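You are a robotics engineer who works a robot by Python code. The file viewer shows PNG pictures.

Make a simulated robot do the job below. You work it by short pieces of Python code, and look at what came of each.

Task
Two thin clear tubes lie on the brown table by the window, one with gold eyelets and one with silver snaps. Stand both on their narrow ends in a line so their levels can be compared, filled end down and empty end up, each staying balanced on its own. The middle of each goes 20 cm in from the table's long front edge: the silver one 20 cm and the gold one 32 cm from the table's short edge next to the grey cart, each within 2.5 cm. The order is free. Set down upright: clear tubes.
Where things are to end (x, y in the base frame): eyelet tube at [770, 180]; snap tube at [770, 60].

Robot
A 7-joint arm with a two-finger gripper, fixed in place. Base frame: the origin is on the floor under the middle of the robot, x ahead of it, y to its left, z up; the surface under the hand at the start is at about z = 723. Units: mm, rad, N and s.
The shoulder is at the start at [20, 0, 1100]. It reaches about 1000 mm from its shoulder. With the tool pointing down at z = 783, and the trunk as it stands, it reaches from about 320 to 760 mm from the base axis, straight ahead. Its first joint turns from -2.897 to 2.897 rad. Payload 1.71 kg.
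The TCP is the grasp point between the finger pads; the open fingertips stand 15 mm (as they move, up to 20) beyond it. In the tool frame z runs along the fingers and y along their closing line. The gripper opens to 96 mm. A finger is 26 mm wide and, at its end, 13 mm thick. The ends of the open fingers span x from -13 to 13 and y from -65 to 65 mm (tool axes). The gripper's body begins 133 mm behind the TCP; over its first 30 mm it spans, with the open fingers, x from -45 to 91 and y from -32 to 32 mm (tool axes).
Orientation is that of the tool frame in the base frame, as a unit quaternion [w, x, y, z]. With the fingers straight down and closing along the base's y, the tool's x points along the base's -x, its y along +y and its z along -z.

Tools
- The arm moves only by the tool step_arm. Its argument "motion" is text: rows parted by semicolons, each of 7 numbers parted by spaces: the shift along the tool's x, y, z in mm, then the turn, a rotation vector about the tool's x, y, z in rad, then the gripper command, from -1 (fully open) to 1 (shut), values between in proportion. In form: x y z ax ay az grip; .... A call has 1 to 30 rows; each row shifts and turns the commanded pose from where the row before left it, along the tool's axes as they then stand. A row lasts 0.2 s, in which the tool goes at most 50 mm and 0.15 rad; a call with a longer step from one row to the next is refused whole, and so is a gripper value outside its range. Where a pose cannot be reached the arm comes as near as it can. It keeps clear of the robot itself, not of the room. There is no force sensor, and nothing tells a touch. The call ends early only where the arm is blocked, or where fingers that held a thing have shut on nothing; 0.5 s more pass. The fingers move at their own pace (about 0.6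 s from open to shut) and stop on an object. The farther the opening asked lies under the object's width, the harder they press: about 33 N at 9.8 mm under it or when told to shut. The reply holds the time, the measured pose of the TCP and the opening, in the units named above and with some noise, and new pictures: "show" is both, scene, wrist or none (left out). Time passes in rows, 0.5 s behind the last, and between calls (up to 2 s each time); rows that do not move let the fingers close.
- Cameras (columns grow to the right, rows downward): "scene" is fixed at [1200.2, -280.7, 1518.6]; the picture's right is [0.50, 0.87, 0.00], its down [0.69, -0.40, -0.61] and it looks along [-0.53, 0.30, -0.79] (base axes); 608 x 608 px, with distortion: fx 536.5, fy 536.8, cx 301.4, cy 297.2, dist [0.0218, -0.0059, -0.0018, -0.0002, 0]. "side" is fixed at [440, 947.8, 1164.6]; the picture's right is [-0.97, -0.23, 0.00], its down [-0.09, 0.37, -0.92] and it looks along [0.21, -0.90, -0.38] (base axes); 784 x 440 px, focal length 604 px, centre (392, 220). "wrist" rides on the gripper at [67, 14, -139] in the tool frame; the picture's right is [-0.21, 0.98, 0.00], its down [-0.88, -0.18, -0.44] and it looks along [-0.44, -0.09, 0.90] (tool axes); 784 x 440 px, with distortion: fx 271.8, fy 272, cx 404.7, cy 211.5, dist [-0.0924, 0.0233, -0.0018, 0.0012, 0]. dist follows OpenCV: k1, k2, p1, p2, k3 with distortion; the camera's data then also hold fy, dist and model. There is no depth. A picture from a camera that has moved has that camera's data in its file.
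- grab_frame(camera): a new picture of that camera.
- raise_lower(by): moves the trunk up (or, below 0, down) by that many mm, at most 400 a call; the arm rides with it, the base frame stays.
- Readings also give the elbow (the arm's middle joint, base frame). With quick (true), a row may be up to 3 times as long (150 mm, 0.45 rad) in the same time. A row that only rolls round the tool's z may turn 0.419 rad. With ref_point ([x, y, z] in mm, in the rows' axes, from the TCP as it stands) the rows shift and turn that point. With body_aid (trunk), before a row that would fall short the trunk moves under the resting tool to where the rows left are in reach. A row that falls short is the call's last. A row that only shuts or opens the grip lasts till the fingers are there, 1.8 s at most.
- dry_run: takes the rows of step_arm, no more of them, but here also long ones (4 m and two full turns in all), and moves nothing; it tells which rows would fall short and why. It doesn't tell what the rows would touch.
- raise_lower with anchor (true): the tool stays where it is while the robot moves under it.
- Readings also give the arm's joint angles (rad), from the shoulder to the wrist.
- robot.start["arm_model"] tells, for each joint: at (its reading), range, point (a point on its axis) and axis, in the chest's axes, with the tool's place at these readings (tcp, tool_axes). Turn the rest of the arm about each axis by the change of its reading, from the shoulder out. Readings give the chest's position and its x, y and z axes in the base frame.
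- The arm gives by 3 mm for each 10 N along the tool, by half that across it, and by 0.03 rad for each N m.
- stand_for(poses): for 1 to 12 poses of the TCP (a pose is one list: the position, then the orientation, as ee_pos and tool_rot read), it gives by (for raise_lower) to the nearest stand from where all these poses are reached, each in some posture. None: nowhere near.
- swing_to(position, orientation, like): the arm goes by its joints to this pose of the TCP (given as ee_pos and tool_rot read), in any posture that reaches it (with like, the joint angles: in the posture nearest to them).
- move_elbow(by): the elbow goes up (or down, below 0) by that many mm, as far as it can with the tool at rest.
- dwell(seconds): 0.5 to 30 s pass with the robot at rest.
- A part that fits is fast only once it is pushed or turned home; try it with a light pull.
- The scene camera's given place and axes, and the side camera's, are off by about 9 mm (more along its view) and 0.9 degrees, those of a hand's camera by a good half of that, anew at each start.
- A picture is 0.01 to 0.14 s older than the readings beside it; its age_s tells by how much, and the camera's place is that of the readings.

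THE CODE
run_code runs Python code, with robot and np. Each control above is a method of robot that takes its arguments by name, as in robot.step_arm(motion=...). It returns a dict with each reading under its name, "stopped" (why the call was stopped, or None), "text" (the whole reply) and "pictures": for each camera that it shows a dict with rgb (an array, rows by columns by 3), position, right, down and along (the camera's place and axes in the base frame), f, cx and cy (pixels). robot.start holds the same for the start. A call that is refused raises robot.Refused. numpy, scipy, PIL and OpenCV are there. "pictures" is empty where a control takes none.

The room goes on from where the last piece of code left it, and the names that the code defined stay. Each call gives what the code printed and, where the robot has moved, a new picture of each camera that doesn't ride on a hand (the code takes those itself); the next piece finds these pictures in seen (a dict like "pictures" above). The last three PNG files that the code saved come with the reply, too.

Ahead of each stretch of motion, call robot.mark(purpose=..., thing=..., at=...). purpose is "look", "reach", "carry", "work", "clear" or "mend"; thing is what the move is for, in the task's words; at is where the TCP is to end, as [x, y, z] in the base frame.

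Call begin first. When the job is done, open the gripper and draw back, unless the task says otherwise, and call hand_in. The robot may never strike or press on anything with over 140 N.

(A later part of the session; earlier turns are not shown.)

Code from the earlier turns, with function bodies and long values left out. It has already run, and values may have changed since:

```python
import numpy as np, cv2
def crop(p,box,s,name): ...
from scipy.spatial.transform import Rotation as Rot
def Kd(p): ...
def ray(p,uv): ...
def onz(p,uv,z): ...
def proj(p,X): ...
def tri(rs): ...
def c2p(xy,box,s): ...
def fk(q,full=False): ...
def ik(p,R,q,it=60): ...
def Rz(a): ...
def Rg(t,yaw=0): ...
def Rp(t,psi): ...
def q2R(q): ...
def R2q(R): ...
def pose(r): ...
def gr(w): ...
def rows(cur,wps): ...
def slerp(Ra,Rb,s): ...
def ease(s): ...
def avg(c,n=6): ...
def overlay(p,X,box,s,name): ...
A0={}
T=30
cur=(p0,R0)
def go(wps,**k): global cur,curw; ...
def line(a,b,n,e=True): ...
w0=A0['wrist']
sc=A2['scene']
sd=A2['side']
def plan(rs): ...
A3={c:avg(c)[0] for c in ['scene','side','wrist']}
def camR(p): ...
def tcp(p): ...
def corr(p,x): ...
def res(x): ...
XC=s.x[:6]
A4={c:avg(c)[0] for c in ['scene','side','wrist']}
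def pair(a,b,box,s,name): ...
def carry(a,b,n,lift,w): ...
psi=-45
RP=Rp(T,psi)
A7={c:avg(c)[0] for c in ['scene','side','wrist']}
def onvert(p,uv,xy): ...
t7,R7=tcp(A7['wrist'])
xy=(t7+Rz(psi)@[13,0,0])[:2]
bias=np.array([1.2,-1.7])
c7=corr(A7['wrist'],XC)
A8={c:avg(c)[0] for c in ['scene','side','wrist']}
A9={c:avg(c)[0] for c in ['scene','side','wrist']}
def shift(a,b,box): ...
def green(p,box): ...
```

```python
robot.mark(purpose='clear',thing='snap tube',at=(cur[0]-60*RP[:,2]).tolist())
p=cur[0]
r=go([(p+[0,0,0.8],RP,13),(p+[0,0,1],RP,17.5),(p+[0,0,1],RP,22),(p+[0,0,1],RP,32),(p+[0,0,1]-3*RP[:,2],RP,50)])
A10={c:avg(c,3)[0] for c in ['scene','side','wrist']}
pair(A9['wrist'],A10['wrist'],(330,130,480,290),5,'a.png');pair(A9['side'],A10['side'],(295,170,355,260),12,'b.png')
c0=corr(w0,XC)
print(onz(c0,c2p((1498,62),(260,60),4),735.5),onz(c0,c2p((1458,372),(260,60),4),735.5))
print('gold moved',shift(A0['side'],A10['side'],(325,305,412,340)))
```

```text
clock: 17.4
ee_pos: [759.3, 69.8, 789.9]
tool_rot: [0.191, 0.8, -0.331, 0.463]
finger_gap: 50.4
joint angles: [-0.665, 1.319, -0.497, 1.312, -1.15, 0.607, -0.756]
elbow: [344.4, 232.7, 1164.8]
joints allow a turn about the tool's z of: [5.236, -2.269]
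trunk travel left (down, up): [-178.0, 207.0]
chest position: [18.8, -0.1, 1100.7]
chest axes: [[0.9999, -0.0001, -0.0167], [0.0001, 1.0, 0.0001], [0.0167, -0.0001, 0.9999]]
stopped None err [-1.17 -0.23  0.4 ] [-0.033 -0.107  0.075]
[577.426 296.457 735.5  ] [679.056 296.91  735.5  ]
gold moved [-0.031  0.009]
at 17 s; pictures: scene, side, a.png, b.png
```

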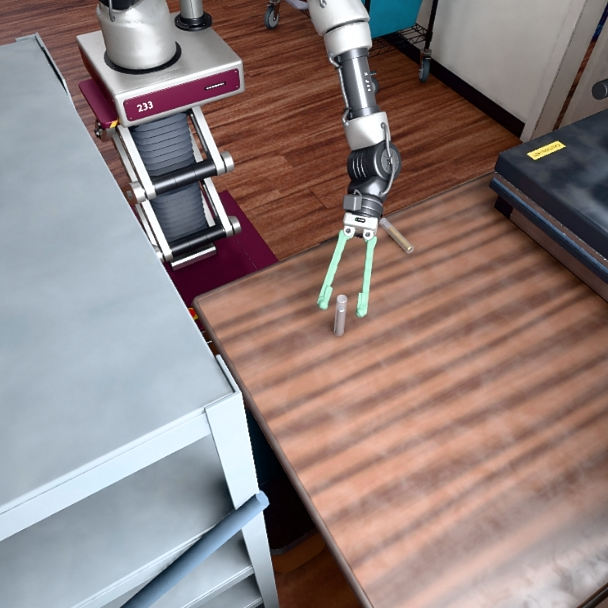

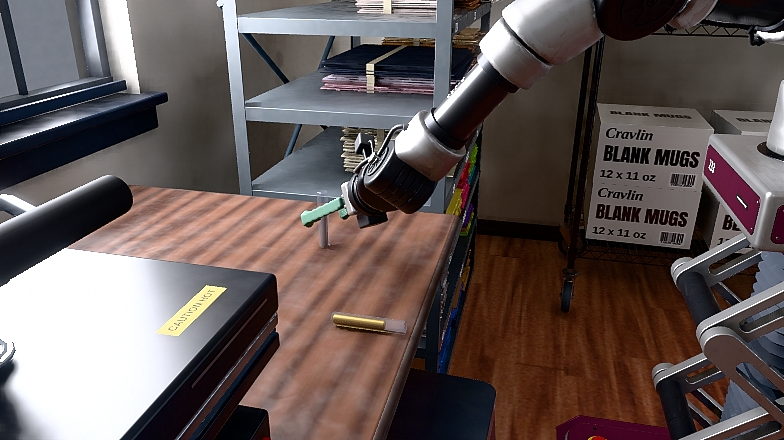

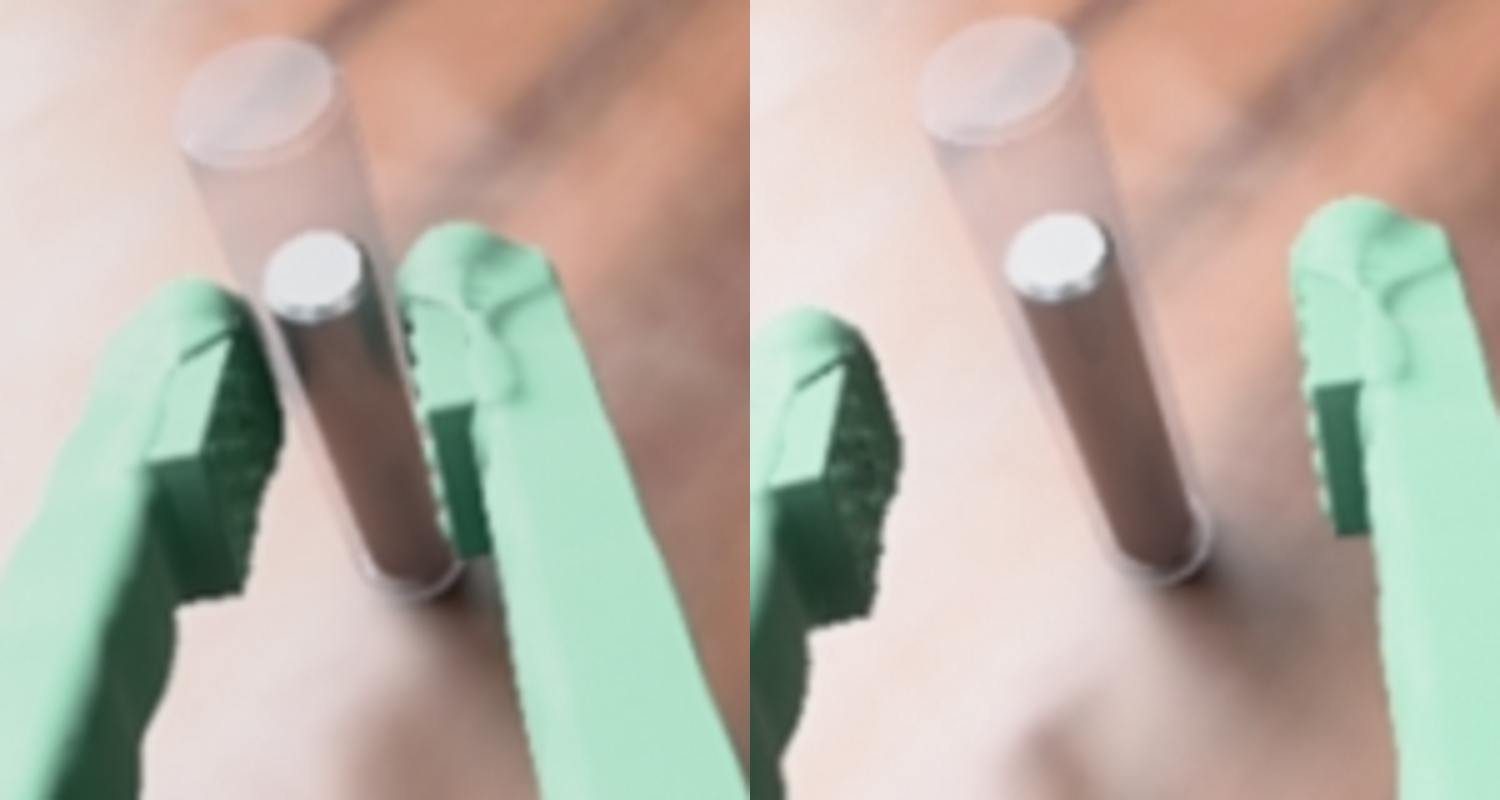

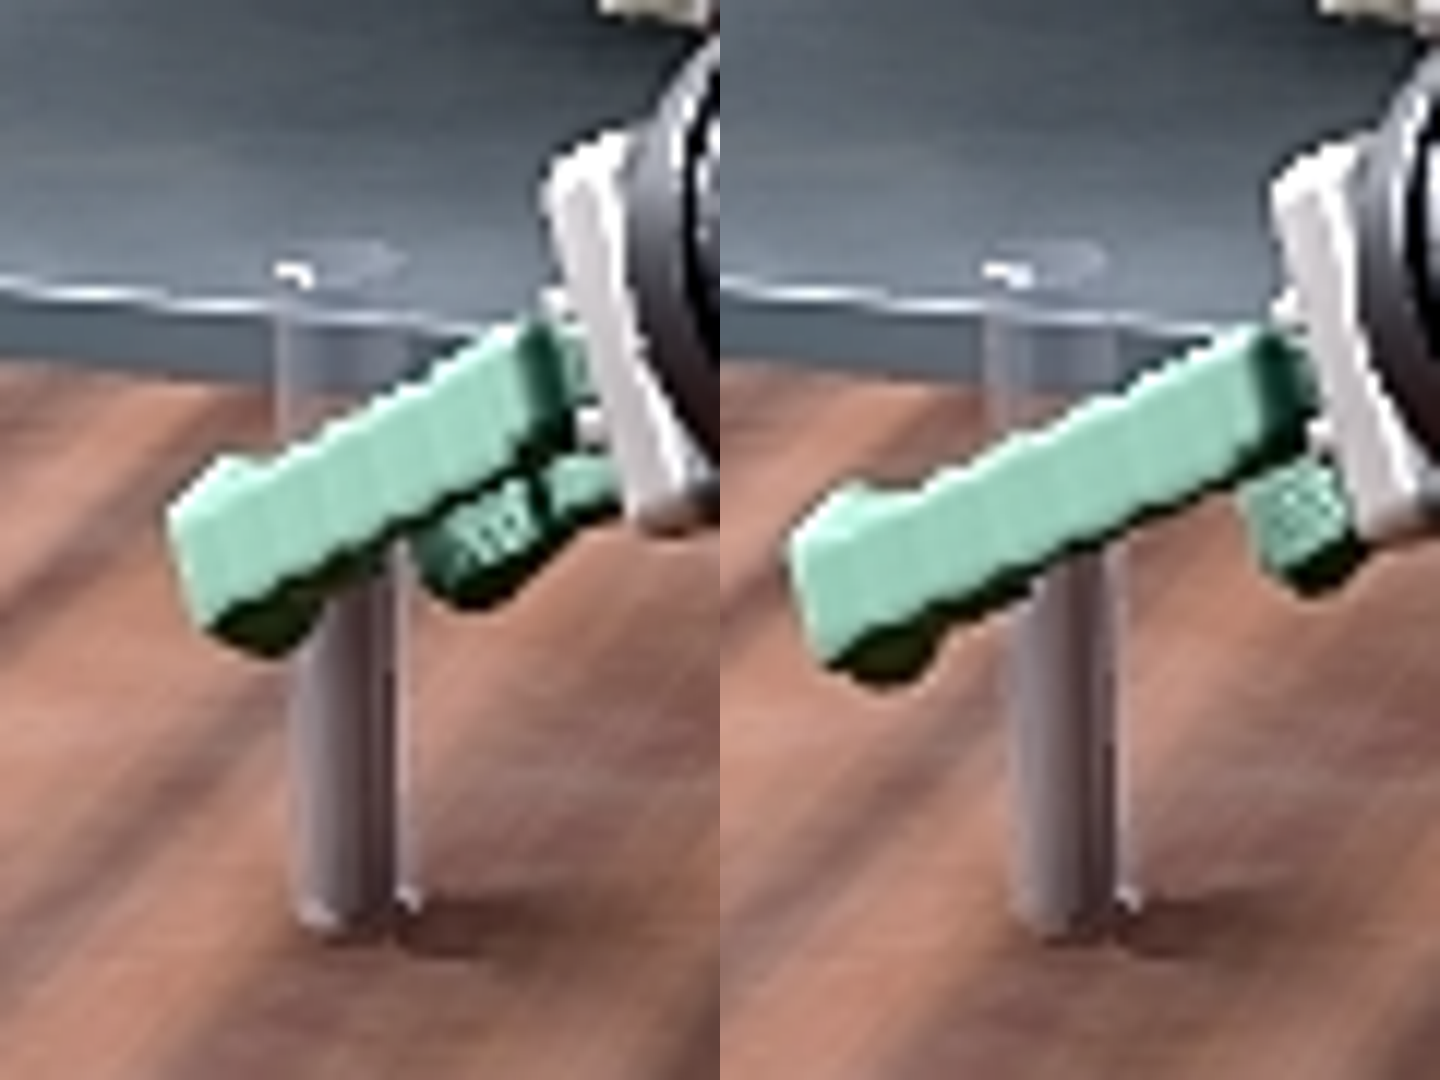

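```python
G=np.array([615.,294,749]);RG=Rg(T,0.3);pre=G-35*RG[:,2]
back=cur[0]-55*RP[:,2]
w1_=line((*cur,50),(back,RP,50),3);w2_=carry((back,RP),(pre,RG),21,18,50)
print('max turn',max(Rot.from_matrix(a[1].T@b[1]).magnitude() for a,b in zip(w2_,w2_[1:])))
print('wrist/cam max y',max((p-257*R[:,2])[1] for p,R,_ in w2_),max((p+R@[95,14,-145])[1] for p,R,_ in w2_))
d=robot.dry_run(motion=rows(cur,w1_+w2_+[(G,RG,36)]))['text'];print(d)
if d.startswith('every row'):
    r=go(w1_)
    robot.mark(purpose='reach',thing='eyelet tube',at=G.tolist())
    r=go(w2_)
    B1={c:avg(c)[0] for c in ['scene','side','wrist']}
    print(tcp(B1['wrist'])[0])
    crop(B1['wrist'],(280,100,520,300),6,'a.png');crop(B1['side'],(310,260,430,360),10,'b.png');crop(B1['scene'],(340,170,440,270),9,'c.png')
```

```text
max turn 0.15040720995498527
wrist/cam max y 309.4506480754798 307.0977959659622
every row is in reach
clock: 18.5
ee_pos: [725.1, 104.3, 818.0]
tool_rot: [0.191, 0.8, -0.332, 0.462]
finger_gap: 50.4
joint angles: [-0.757, 1.23, -0.494, 1.435, -1.143, 0.639, -0.728]
elbow: [317.3, 257.9, 1204.3]
joints allow a turn about the tool's z of: [5.236, -2.269]
trunk travel left (down, up): [-178.0, 207.0]
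chest position: [19.0, -0.0, 1100.7]
chest axes: [[0.9999, 0.0, -0.0169], [0.0, 1.0, 0.0], [0.0169, 0.0, 0.9999]]
stopped None err [-1.69  0.59  1.  ] [ 0.058 -0.037 -0.038]
clock: 23.1
ee_pos: [594.4, 296.2, 782.0]
tool_rot: [0.261, -0.002, 0.965, 0.003]
finger_gap: 50.4
joint angles: [-0.899, 0.997, -0.421, 1.784, 0.0, -0.023, 0.731]
elbow: [258.8, 269.3, 1289.3]
joints allow a turn about the tool's z of: [3.665, -5.061]
trunk travel left (down, up): [-178.0, 207.0]
chest position: [18.5, 0.4, 1100.7]
chest axes: [[0.9999, 0.0, -0.0164], [0.0, 1.0, -0.0004], [0.0164, 0.0004, 0.9999]]
stopped None err [-3.1    2.292  2.689] [ 0.274 -0.268  0.01 ]
[594.19  295.395 782.941]
at 23 s; pictures: scene, side, a.png, b.png, c.png
```

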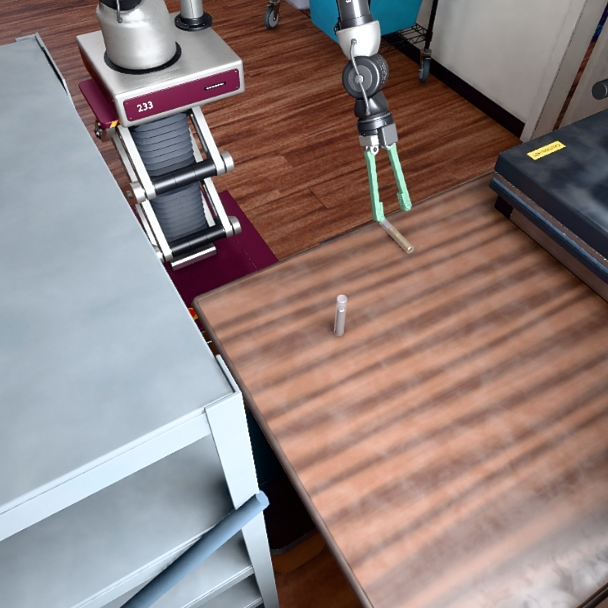

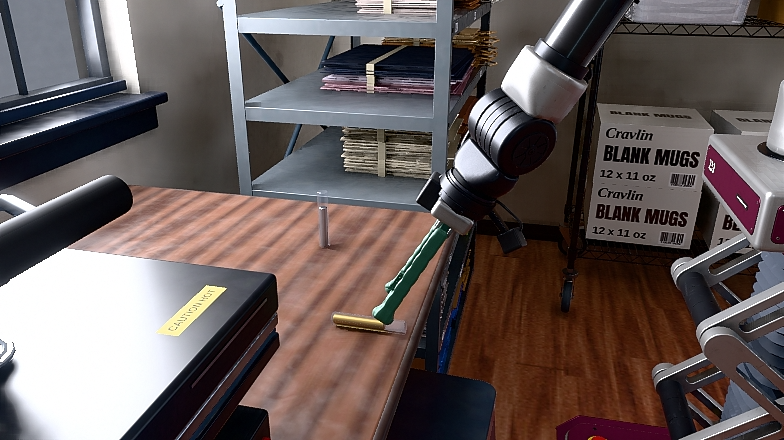

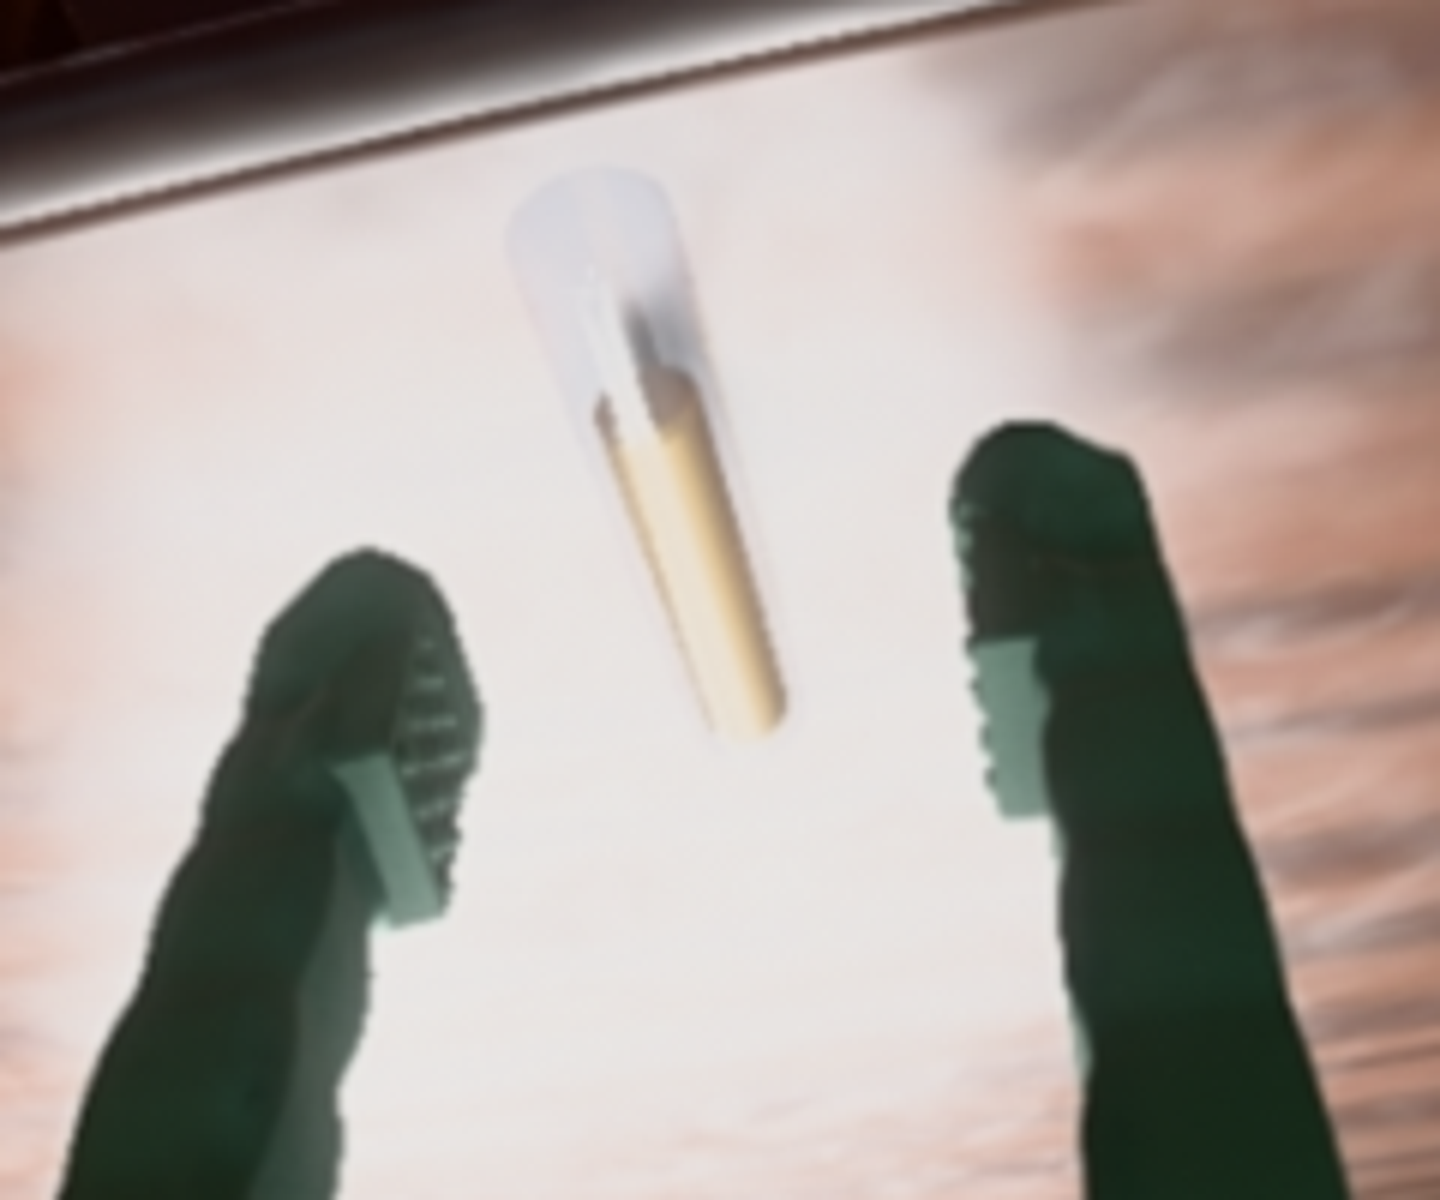

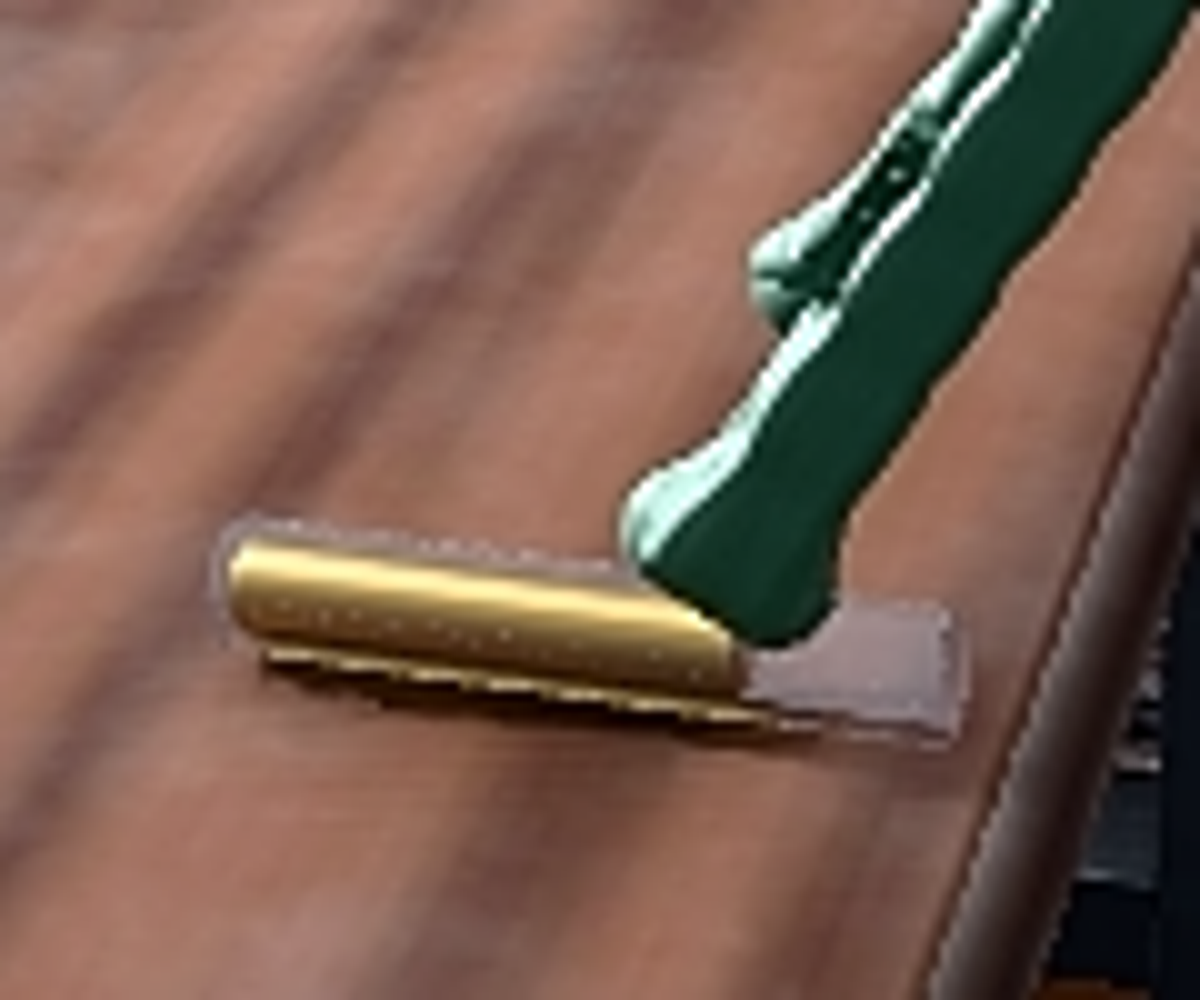

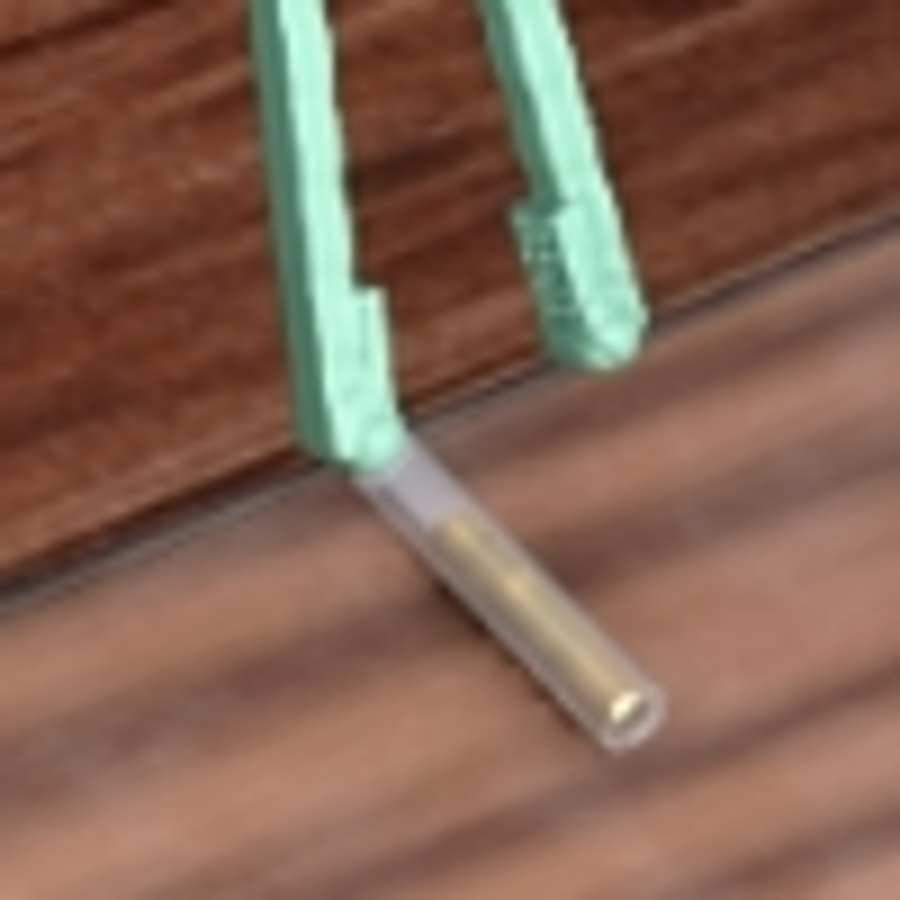

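```python
cb=corr(B1['wrist'],XC);tb,Rb=tcp(B1['wrist'])
eg,mg,fg=[onz(cb,c2p(uv,(280,100),6),735.76) for uv in ((590,220),(646,408),(748,708))]
print(eg,mg,fg,np.degrees(np.arctan2(*(fg-eg)[[1,0]])),np.linalg.norm(fg-eg))
print('diam',np.linalg.norm(onz(cb,c2p((503,240),(280,100),6),735.76)-onz(cb,c2p((675,203),(280,100),6),735.76)))
print('finger pred',proj(B1['side'],tb+Rb@[9,32.8,15]-[0,0,4]),'seen',c2p((775,648),(310,260),10))
print('tube pred',proj(B1['side'],np.array([eg,mg,fg])),'seen',c2p((955,675),(310,260),10),c2p((235,583),(310,260),10))
for psi in (-35,-40,-45):
    RP=Rp(T,psi);PL=np.array([770,180,790])-Rz(psi)@[13,0,0]
    w=[(G,RG,36),(G+[0,0,45],RG,7)]+carry((G+[0,0,45],RG),(PL+[0,0,15],RP),22,28,7)+[(PL,RP,7)]
    print(psi,robot.dry_run(motion=rows(cur,w))['text'],max(((p-257*R[:,2]) for p,R,_ in w),key=lambda v:v[1]))
```

```text
[576.271 291.041 735.76 ] [606.125 290.447 735.76 ] [676.768 290.906 735.76 ] -0.07663973751353767 100.49764829508864
diam 18.758826040919313
finger pred [[386.621 325.524]] seen (387.0, 324.3)
tube pred [[406.704 329.179]
 [384.46  326.049]
 [332.897 319.58 ]] seen (405.0, 327.0) (333.0, 317.8)
-35 every row is in reach [ 581.985  350.967 1007.211]
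-40 every row is in reach [595.111 358.325 998.834]
-45 every row is in reach [ 608.488  365.947 1001.683]
at 23 s; pictures: scene, side
```

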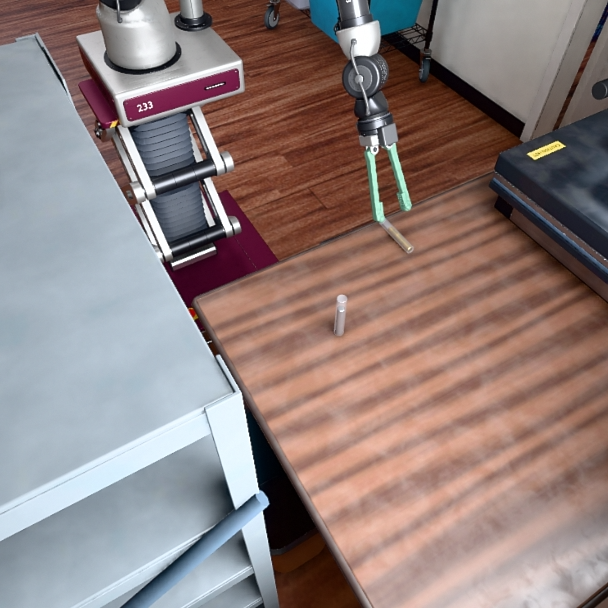

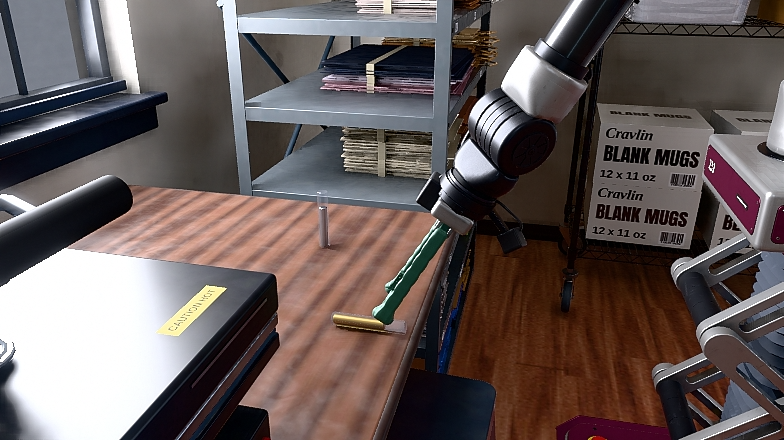

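```python
G=np.array([614.5,290,749.8]);RG=Rg(T,0)
robot.mark(purpose='reach',thing='eyelet tube',at=G.tolist())
r=go(line((*cur,50),(G+[2.2,-0.7,-1.4],RG,36),5))
B2={c:avg(c)[0] for c in ['scene','side','wrist']}
print(tcp(B2['wrist'])[0])
pair(A4['wrist'],B2['wrist'],(320,100,480,280),5,'a.png');crop(B2['side'],(320,280,420,360),12,'b.png')
```

```text
clock: 24.5
ee_pos: [616.2, 290.5, 749.9]
tool_rot: [0.259, -0.002, 0.966, 0.003]
finger_gap: 37.3
joint angles: [-0.845, 1.075, -0.393, 1.698, -0.002, -0.024, 0.723]
elbow: [277.0, 268.3, 1257.8]
joints allow a turn about the tool's z of: [3.665, -5.061]
trunk travel left (down, up): [-178.0, 207.0]
chest position: [18.7, 0.1, 1100.7]
chest axes: [[0.9999, 0.0, -0.0167], [0.0, 1.0, -0.0001], [0.0167, 0.0001, 0.9999]]
stopped None err [-0.5  1.2  1.5] [ 0.273 -0.018  0.31 ]
[614.459 291.977 751.035]
at 24 s; pictures: scene, side, a.png, b.png
```

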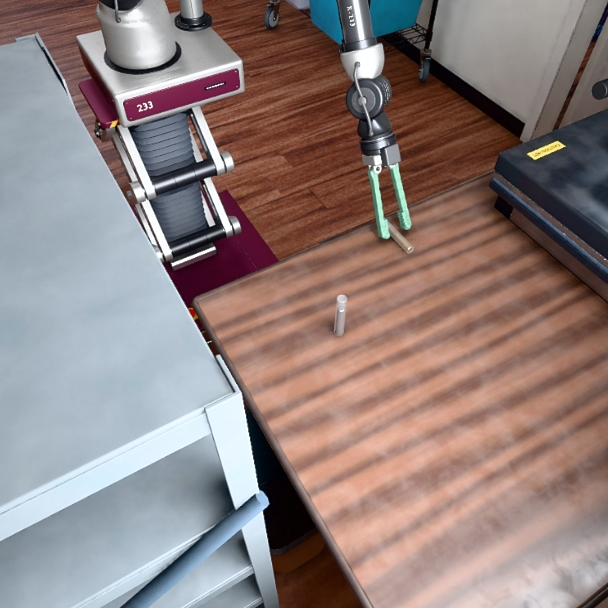

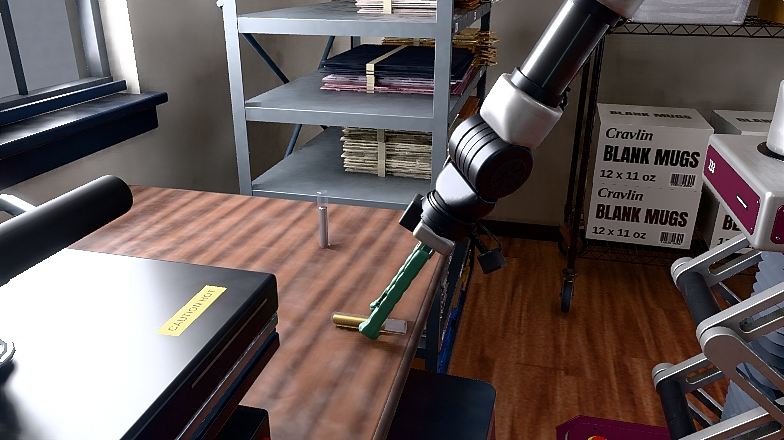

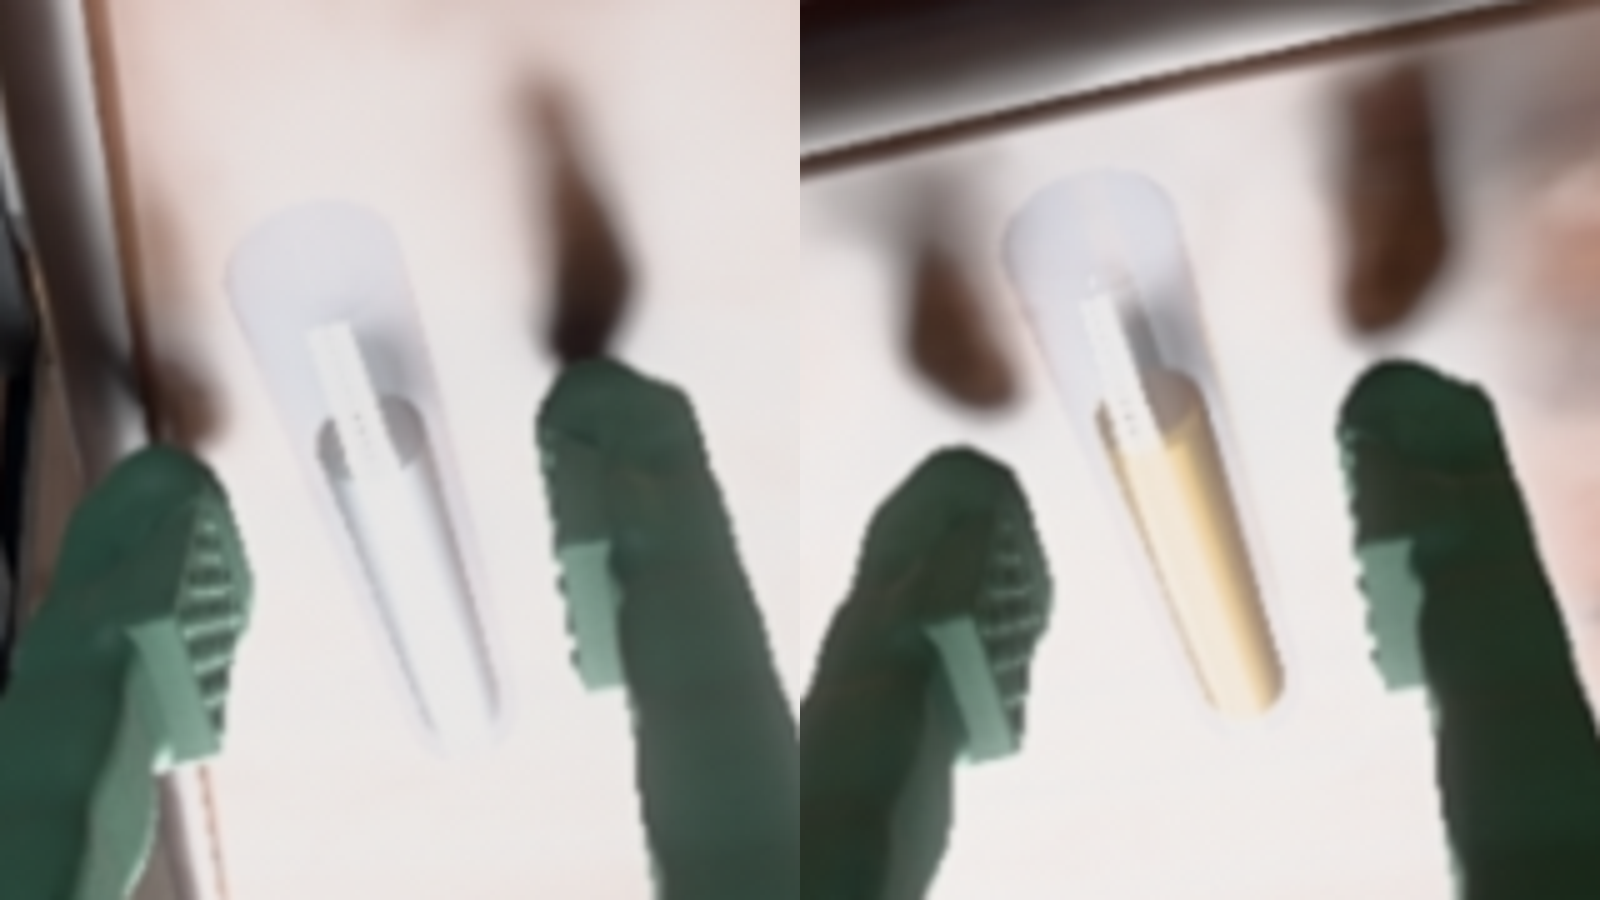

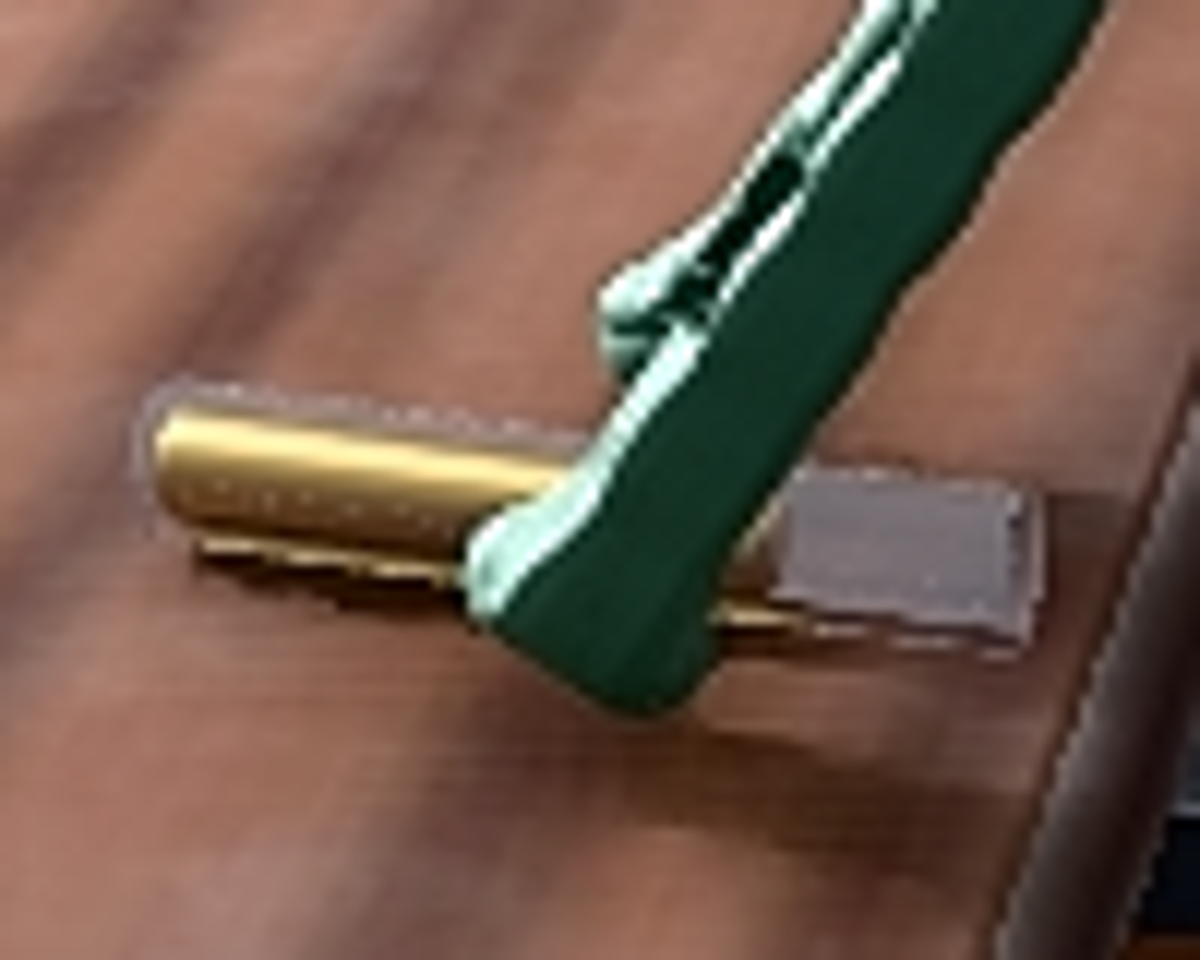

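```python
pg=cur[0]+[-0.3,-0.7,-1.8]
r=go([(pg,RG,29),(pg,RG,20),(pg,RG,7),(pg,RG,7)])
B3={c:avg(c,3)[0] for c in ['side','wrist']}
psi=-38;RP=Rp(T,psi);PL=np.array([770,180,790])-Rz(psi)@[13,0,0]
if 11<r['finger_gap']<21:
    robot.mark(purpose='carry',thing='eyelet tube',at=PL.tolist())
    r=go(line((*cur,7),(pg+[5,-4,45],RG,7),4))
B4={c:avg(c)[0] for c in ['scene','side','wrist']}
print(tcp(B3['wrist'])[0],tcp(B4['wrist'])[0])
pair(B3['wrist'],B4['wrist'],(330,120,460,280),6,'a.png');crop(B4['wrist'],(0,0,784,440),2,'b.png')
```

```text
clock: 25.9
ee_pos: [615.5, 289.1, 749.9]
tool_rot: [0.257, -0.001, 0.966, 0.003]
finger_gap: 18.0
joint angles: [-0.838, 1.077, -0.387, 1.698, -0.002, -0.026, 0.721]
elbow: [278.5, 265.3, 1258.5]
joints allow a turn about the tool's z of: [5.061, -6.283]
trunk travel left (down, up): [-178.0, 207.0]
chest position: [18.8, -0.0, 1100.7]
chest axes: [[0.9999, 0.0, -0.0167], [0.0, 1.0, 0.0], [0.0167, 0.0, 0.9999]]
stopped None err [-0.9  0.5  3.3] [0.303 0.204 0.2  ]
clock: 27.2
ee_pos: [620.0, 286.0, 792.6]
tool_rot: [0.257, -0.001, 0.966, 0.003]
finger_gap: 18.0
joint angles: [-0.827, 0.981, -0.387, 1.728, -0.021, 0.03, 0.695]
elbow: [269.9, 253.1, 1294.7]
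joints allow a turn about the tool's z of: [3.491, -4.887]
trunk travel left (down, up): [-178.0, 207.0]
chest position: [18.8, 0.2, 1100.7]
chest axes: [[0.9999, 0.0, -0.0167], [0.0, 1.0, -0.0002], [0.0167, 0.0002, 0.9999]]
stopped None err [-1.4  1.4  1. ] [0.303 0.204 0.2  ]
[615.007 291.424 748.827] [619.602 285.774 794.343]
at 27 s; pictures: scene, side, a.png, b.png
```

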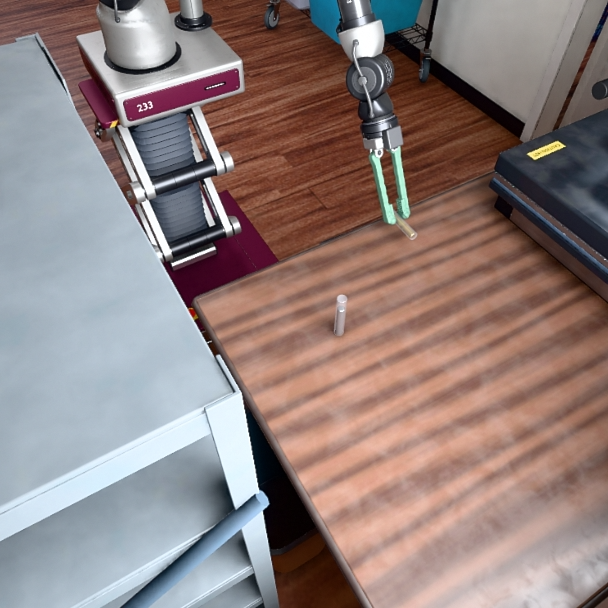

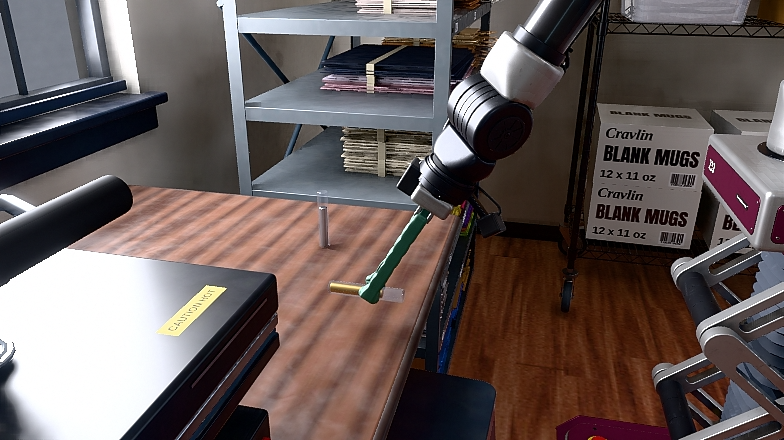

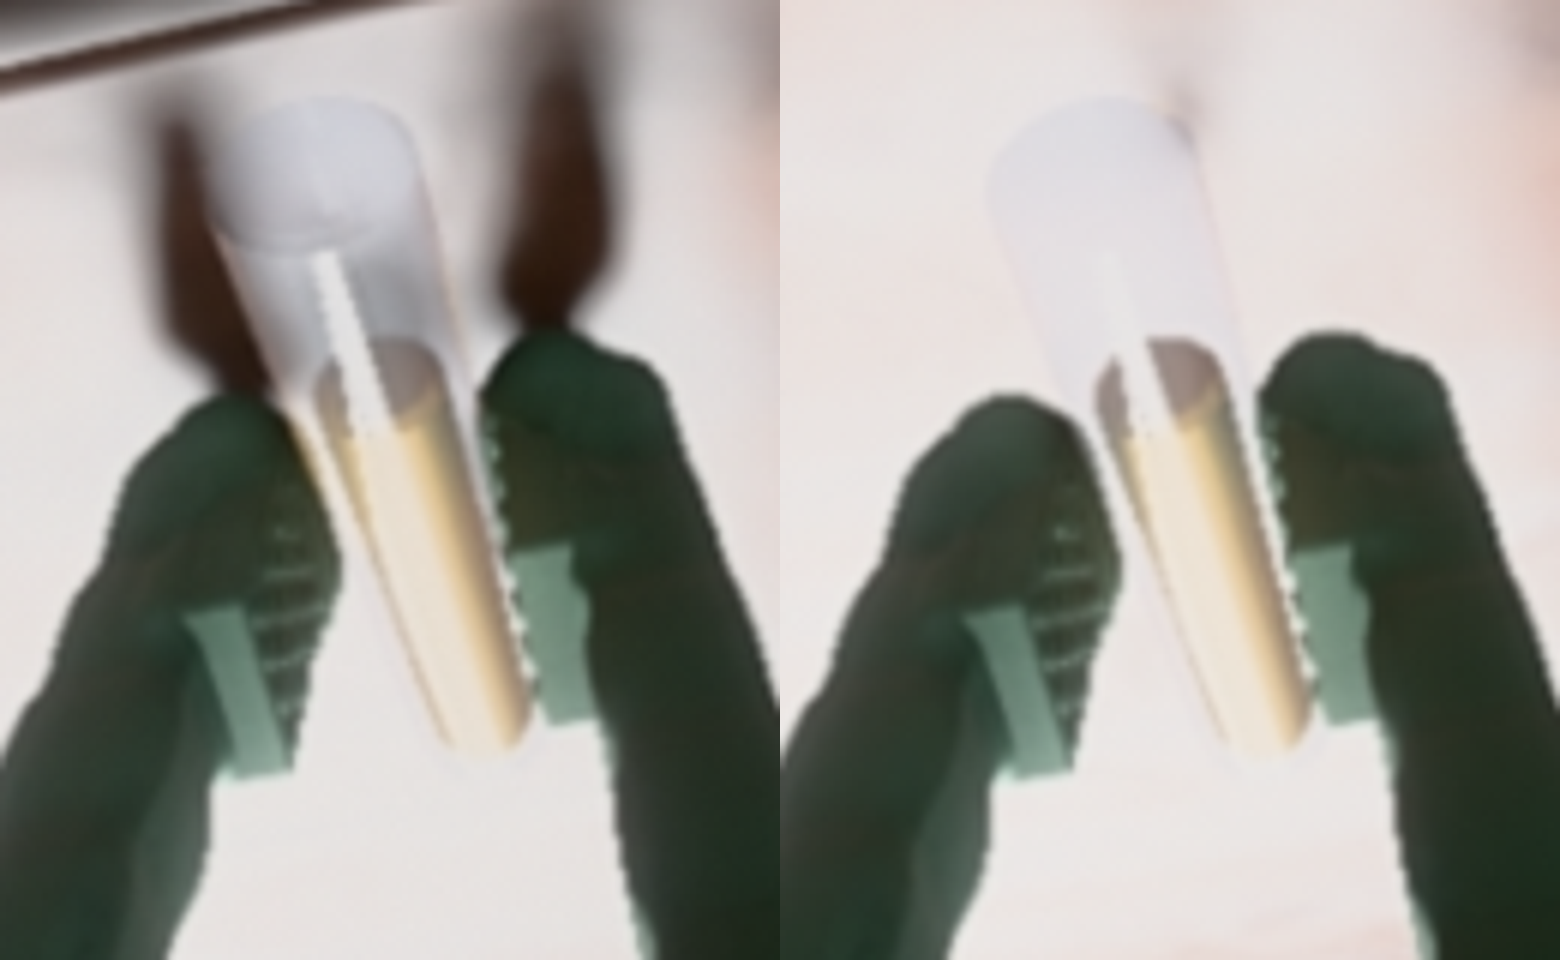

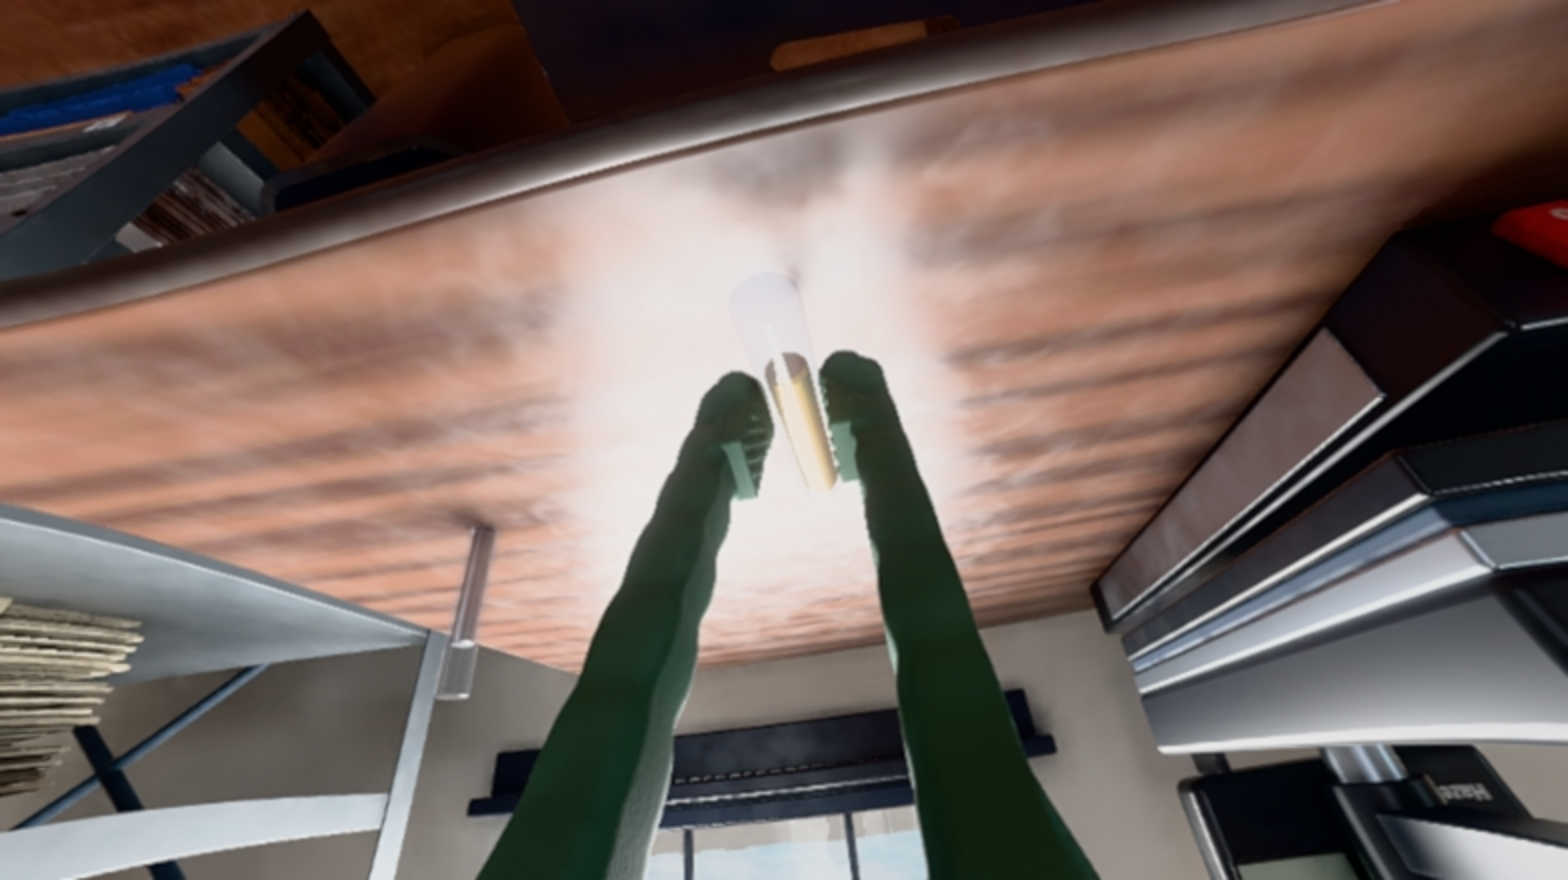

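```python
H=tri([ray(sc,(600,90)),ray(sd,(112,198))]);print('handle',H)
w=carry(cur,(PL+[1.4,-1.4,10],RP),22,28,7)
K_=[np.array([675,448,883.]),H[0]]
cl=min(np.linalg.norm(p+R@np.array(o,float)-k) for p,R,_ in w for o in ([0,0,-257],[0,0,-180],[-50,0,-150],[95,14,-145]) for k in K_)
mt=max(Rot.from_matrix(a[1].T@b[1]).magnitude() for a,b in zip(w,w[1:]))
d=robot.dry_run(motion=rows(cur,w+[(PL,RP,7)]))['text'];print(cl,mt,d)
if cl>115 and d.startswith('every row'):
    r=go(w)
    B5={c:avg(c)[0] for c in ['scene','side','wrist']}
    print(tcp(B5['wrist'])[0])
    pair(A7['wrist'],B5['wrist'],(350,130,450,290),8,'a.png');crop(B5['side'],(265,180,365,290),10,'b.png');crop(B5['scene'],(320,245,430,345),10,'c.png')
```

```text
handle (array([ 734.619,  579.22 , 1006.312]), [8.3, 8.3])
113.44879011813235 0.1483926123721824 every row is in reach
at 27 s; pictures: scene, side
```

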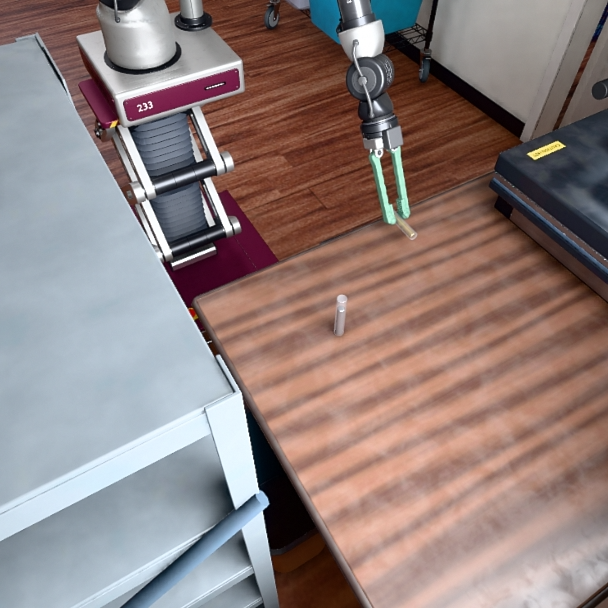

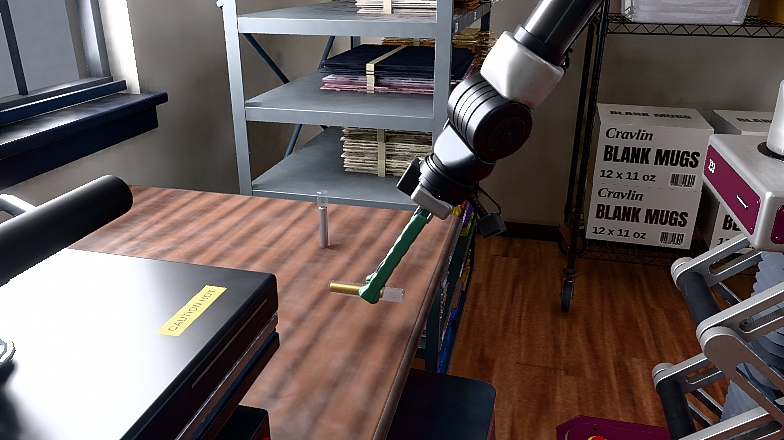

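```python
cls=[min(np.linalg.norm(p+R@np.array(o,float)-k)-rad for p,R,_ in w for k in K_) for o,rad in (([0,0,-257],65),([0,0,-180],55),([-50,0,-150],25),([95,14,-145],25))]
print(cls)
if min(cls)>50:
    r=go(w)
    B5={c:avg(c)[0] for c in ['scene','side','wrist']}
    print(tcp(B5['wrist'])[0])
    pair(A7['wrist'],B5['wrist'],(350,130,450,290),8,'a.png');crop(B5['side'],(265,190,365,300),10,'b.png');crop(B5['scene'],(320,245,430,345),10,'c.png')
```

```text
[np.float64(89.84593407830843), np.float64(99.38265841463001), np.float64(88.44879011813235), np.float64(211.1055735567041)]
clock: 31.9
ee_pos: [759.2, 187.6, 800.7]
tool_rot: [0.163, 0.819, -0.283, 0.472]
finger_gap: 18.0
joint angles: [-0.754, 1.323, -0.428, 1.185, -1.093, 0.702, -0.885]
elbow: [322.1, 260.6, 1161.6]
joints allow a turn about the tool's z of: [5.061, -2.094]
trunk travel left (down, up): [-178.0, 207.0]
chest position: [18.9, 0.1, 1100.7]
chest axes: [[0.9999, 0.0, -0.0169], [0.0, 1.0, -0.0001], [0.0169, 0.0001, 0.9999]]
stopped None err [-1.956  0.996  0.7  ] [ 0.064  0.067 -0.119]
[759.274 188.083 803.213]
at 32 s; pictures: scene, side, a.png, b.png, c.png
```

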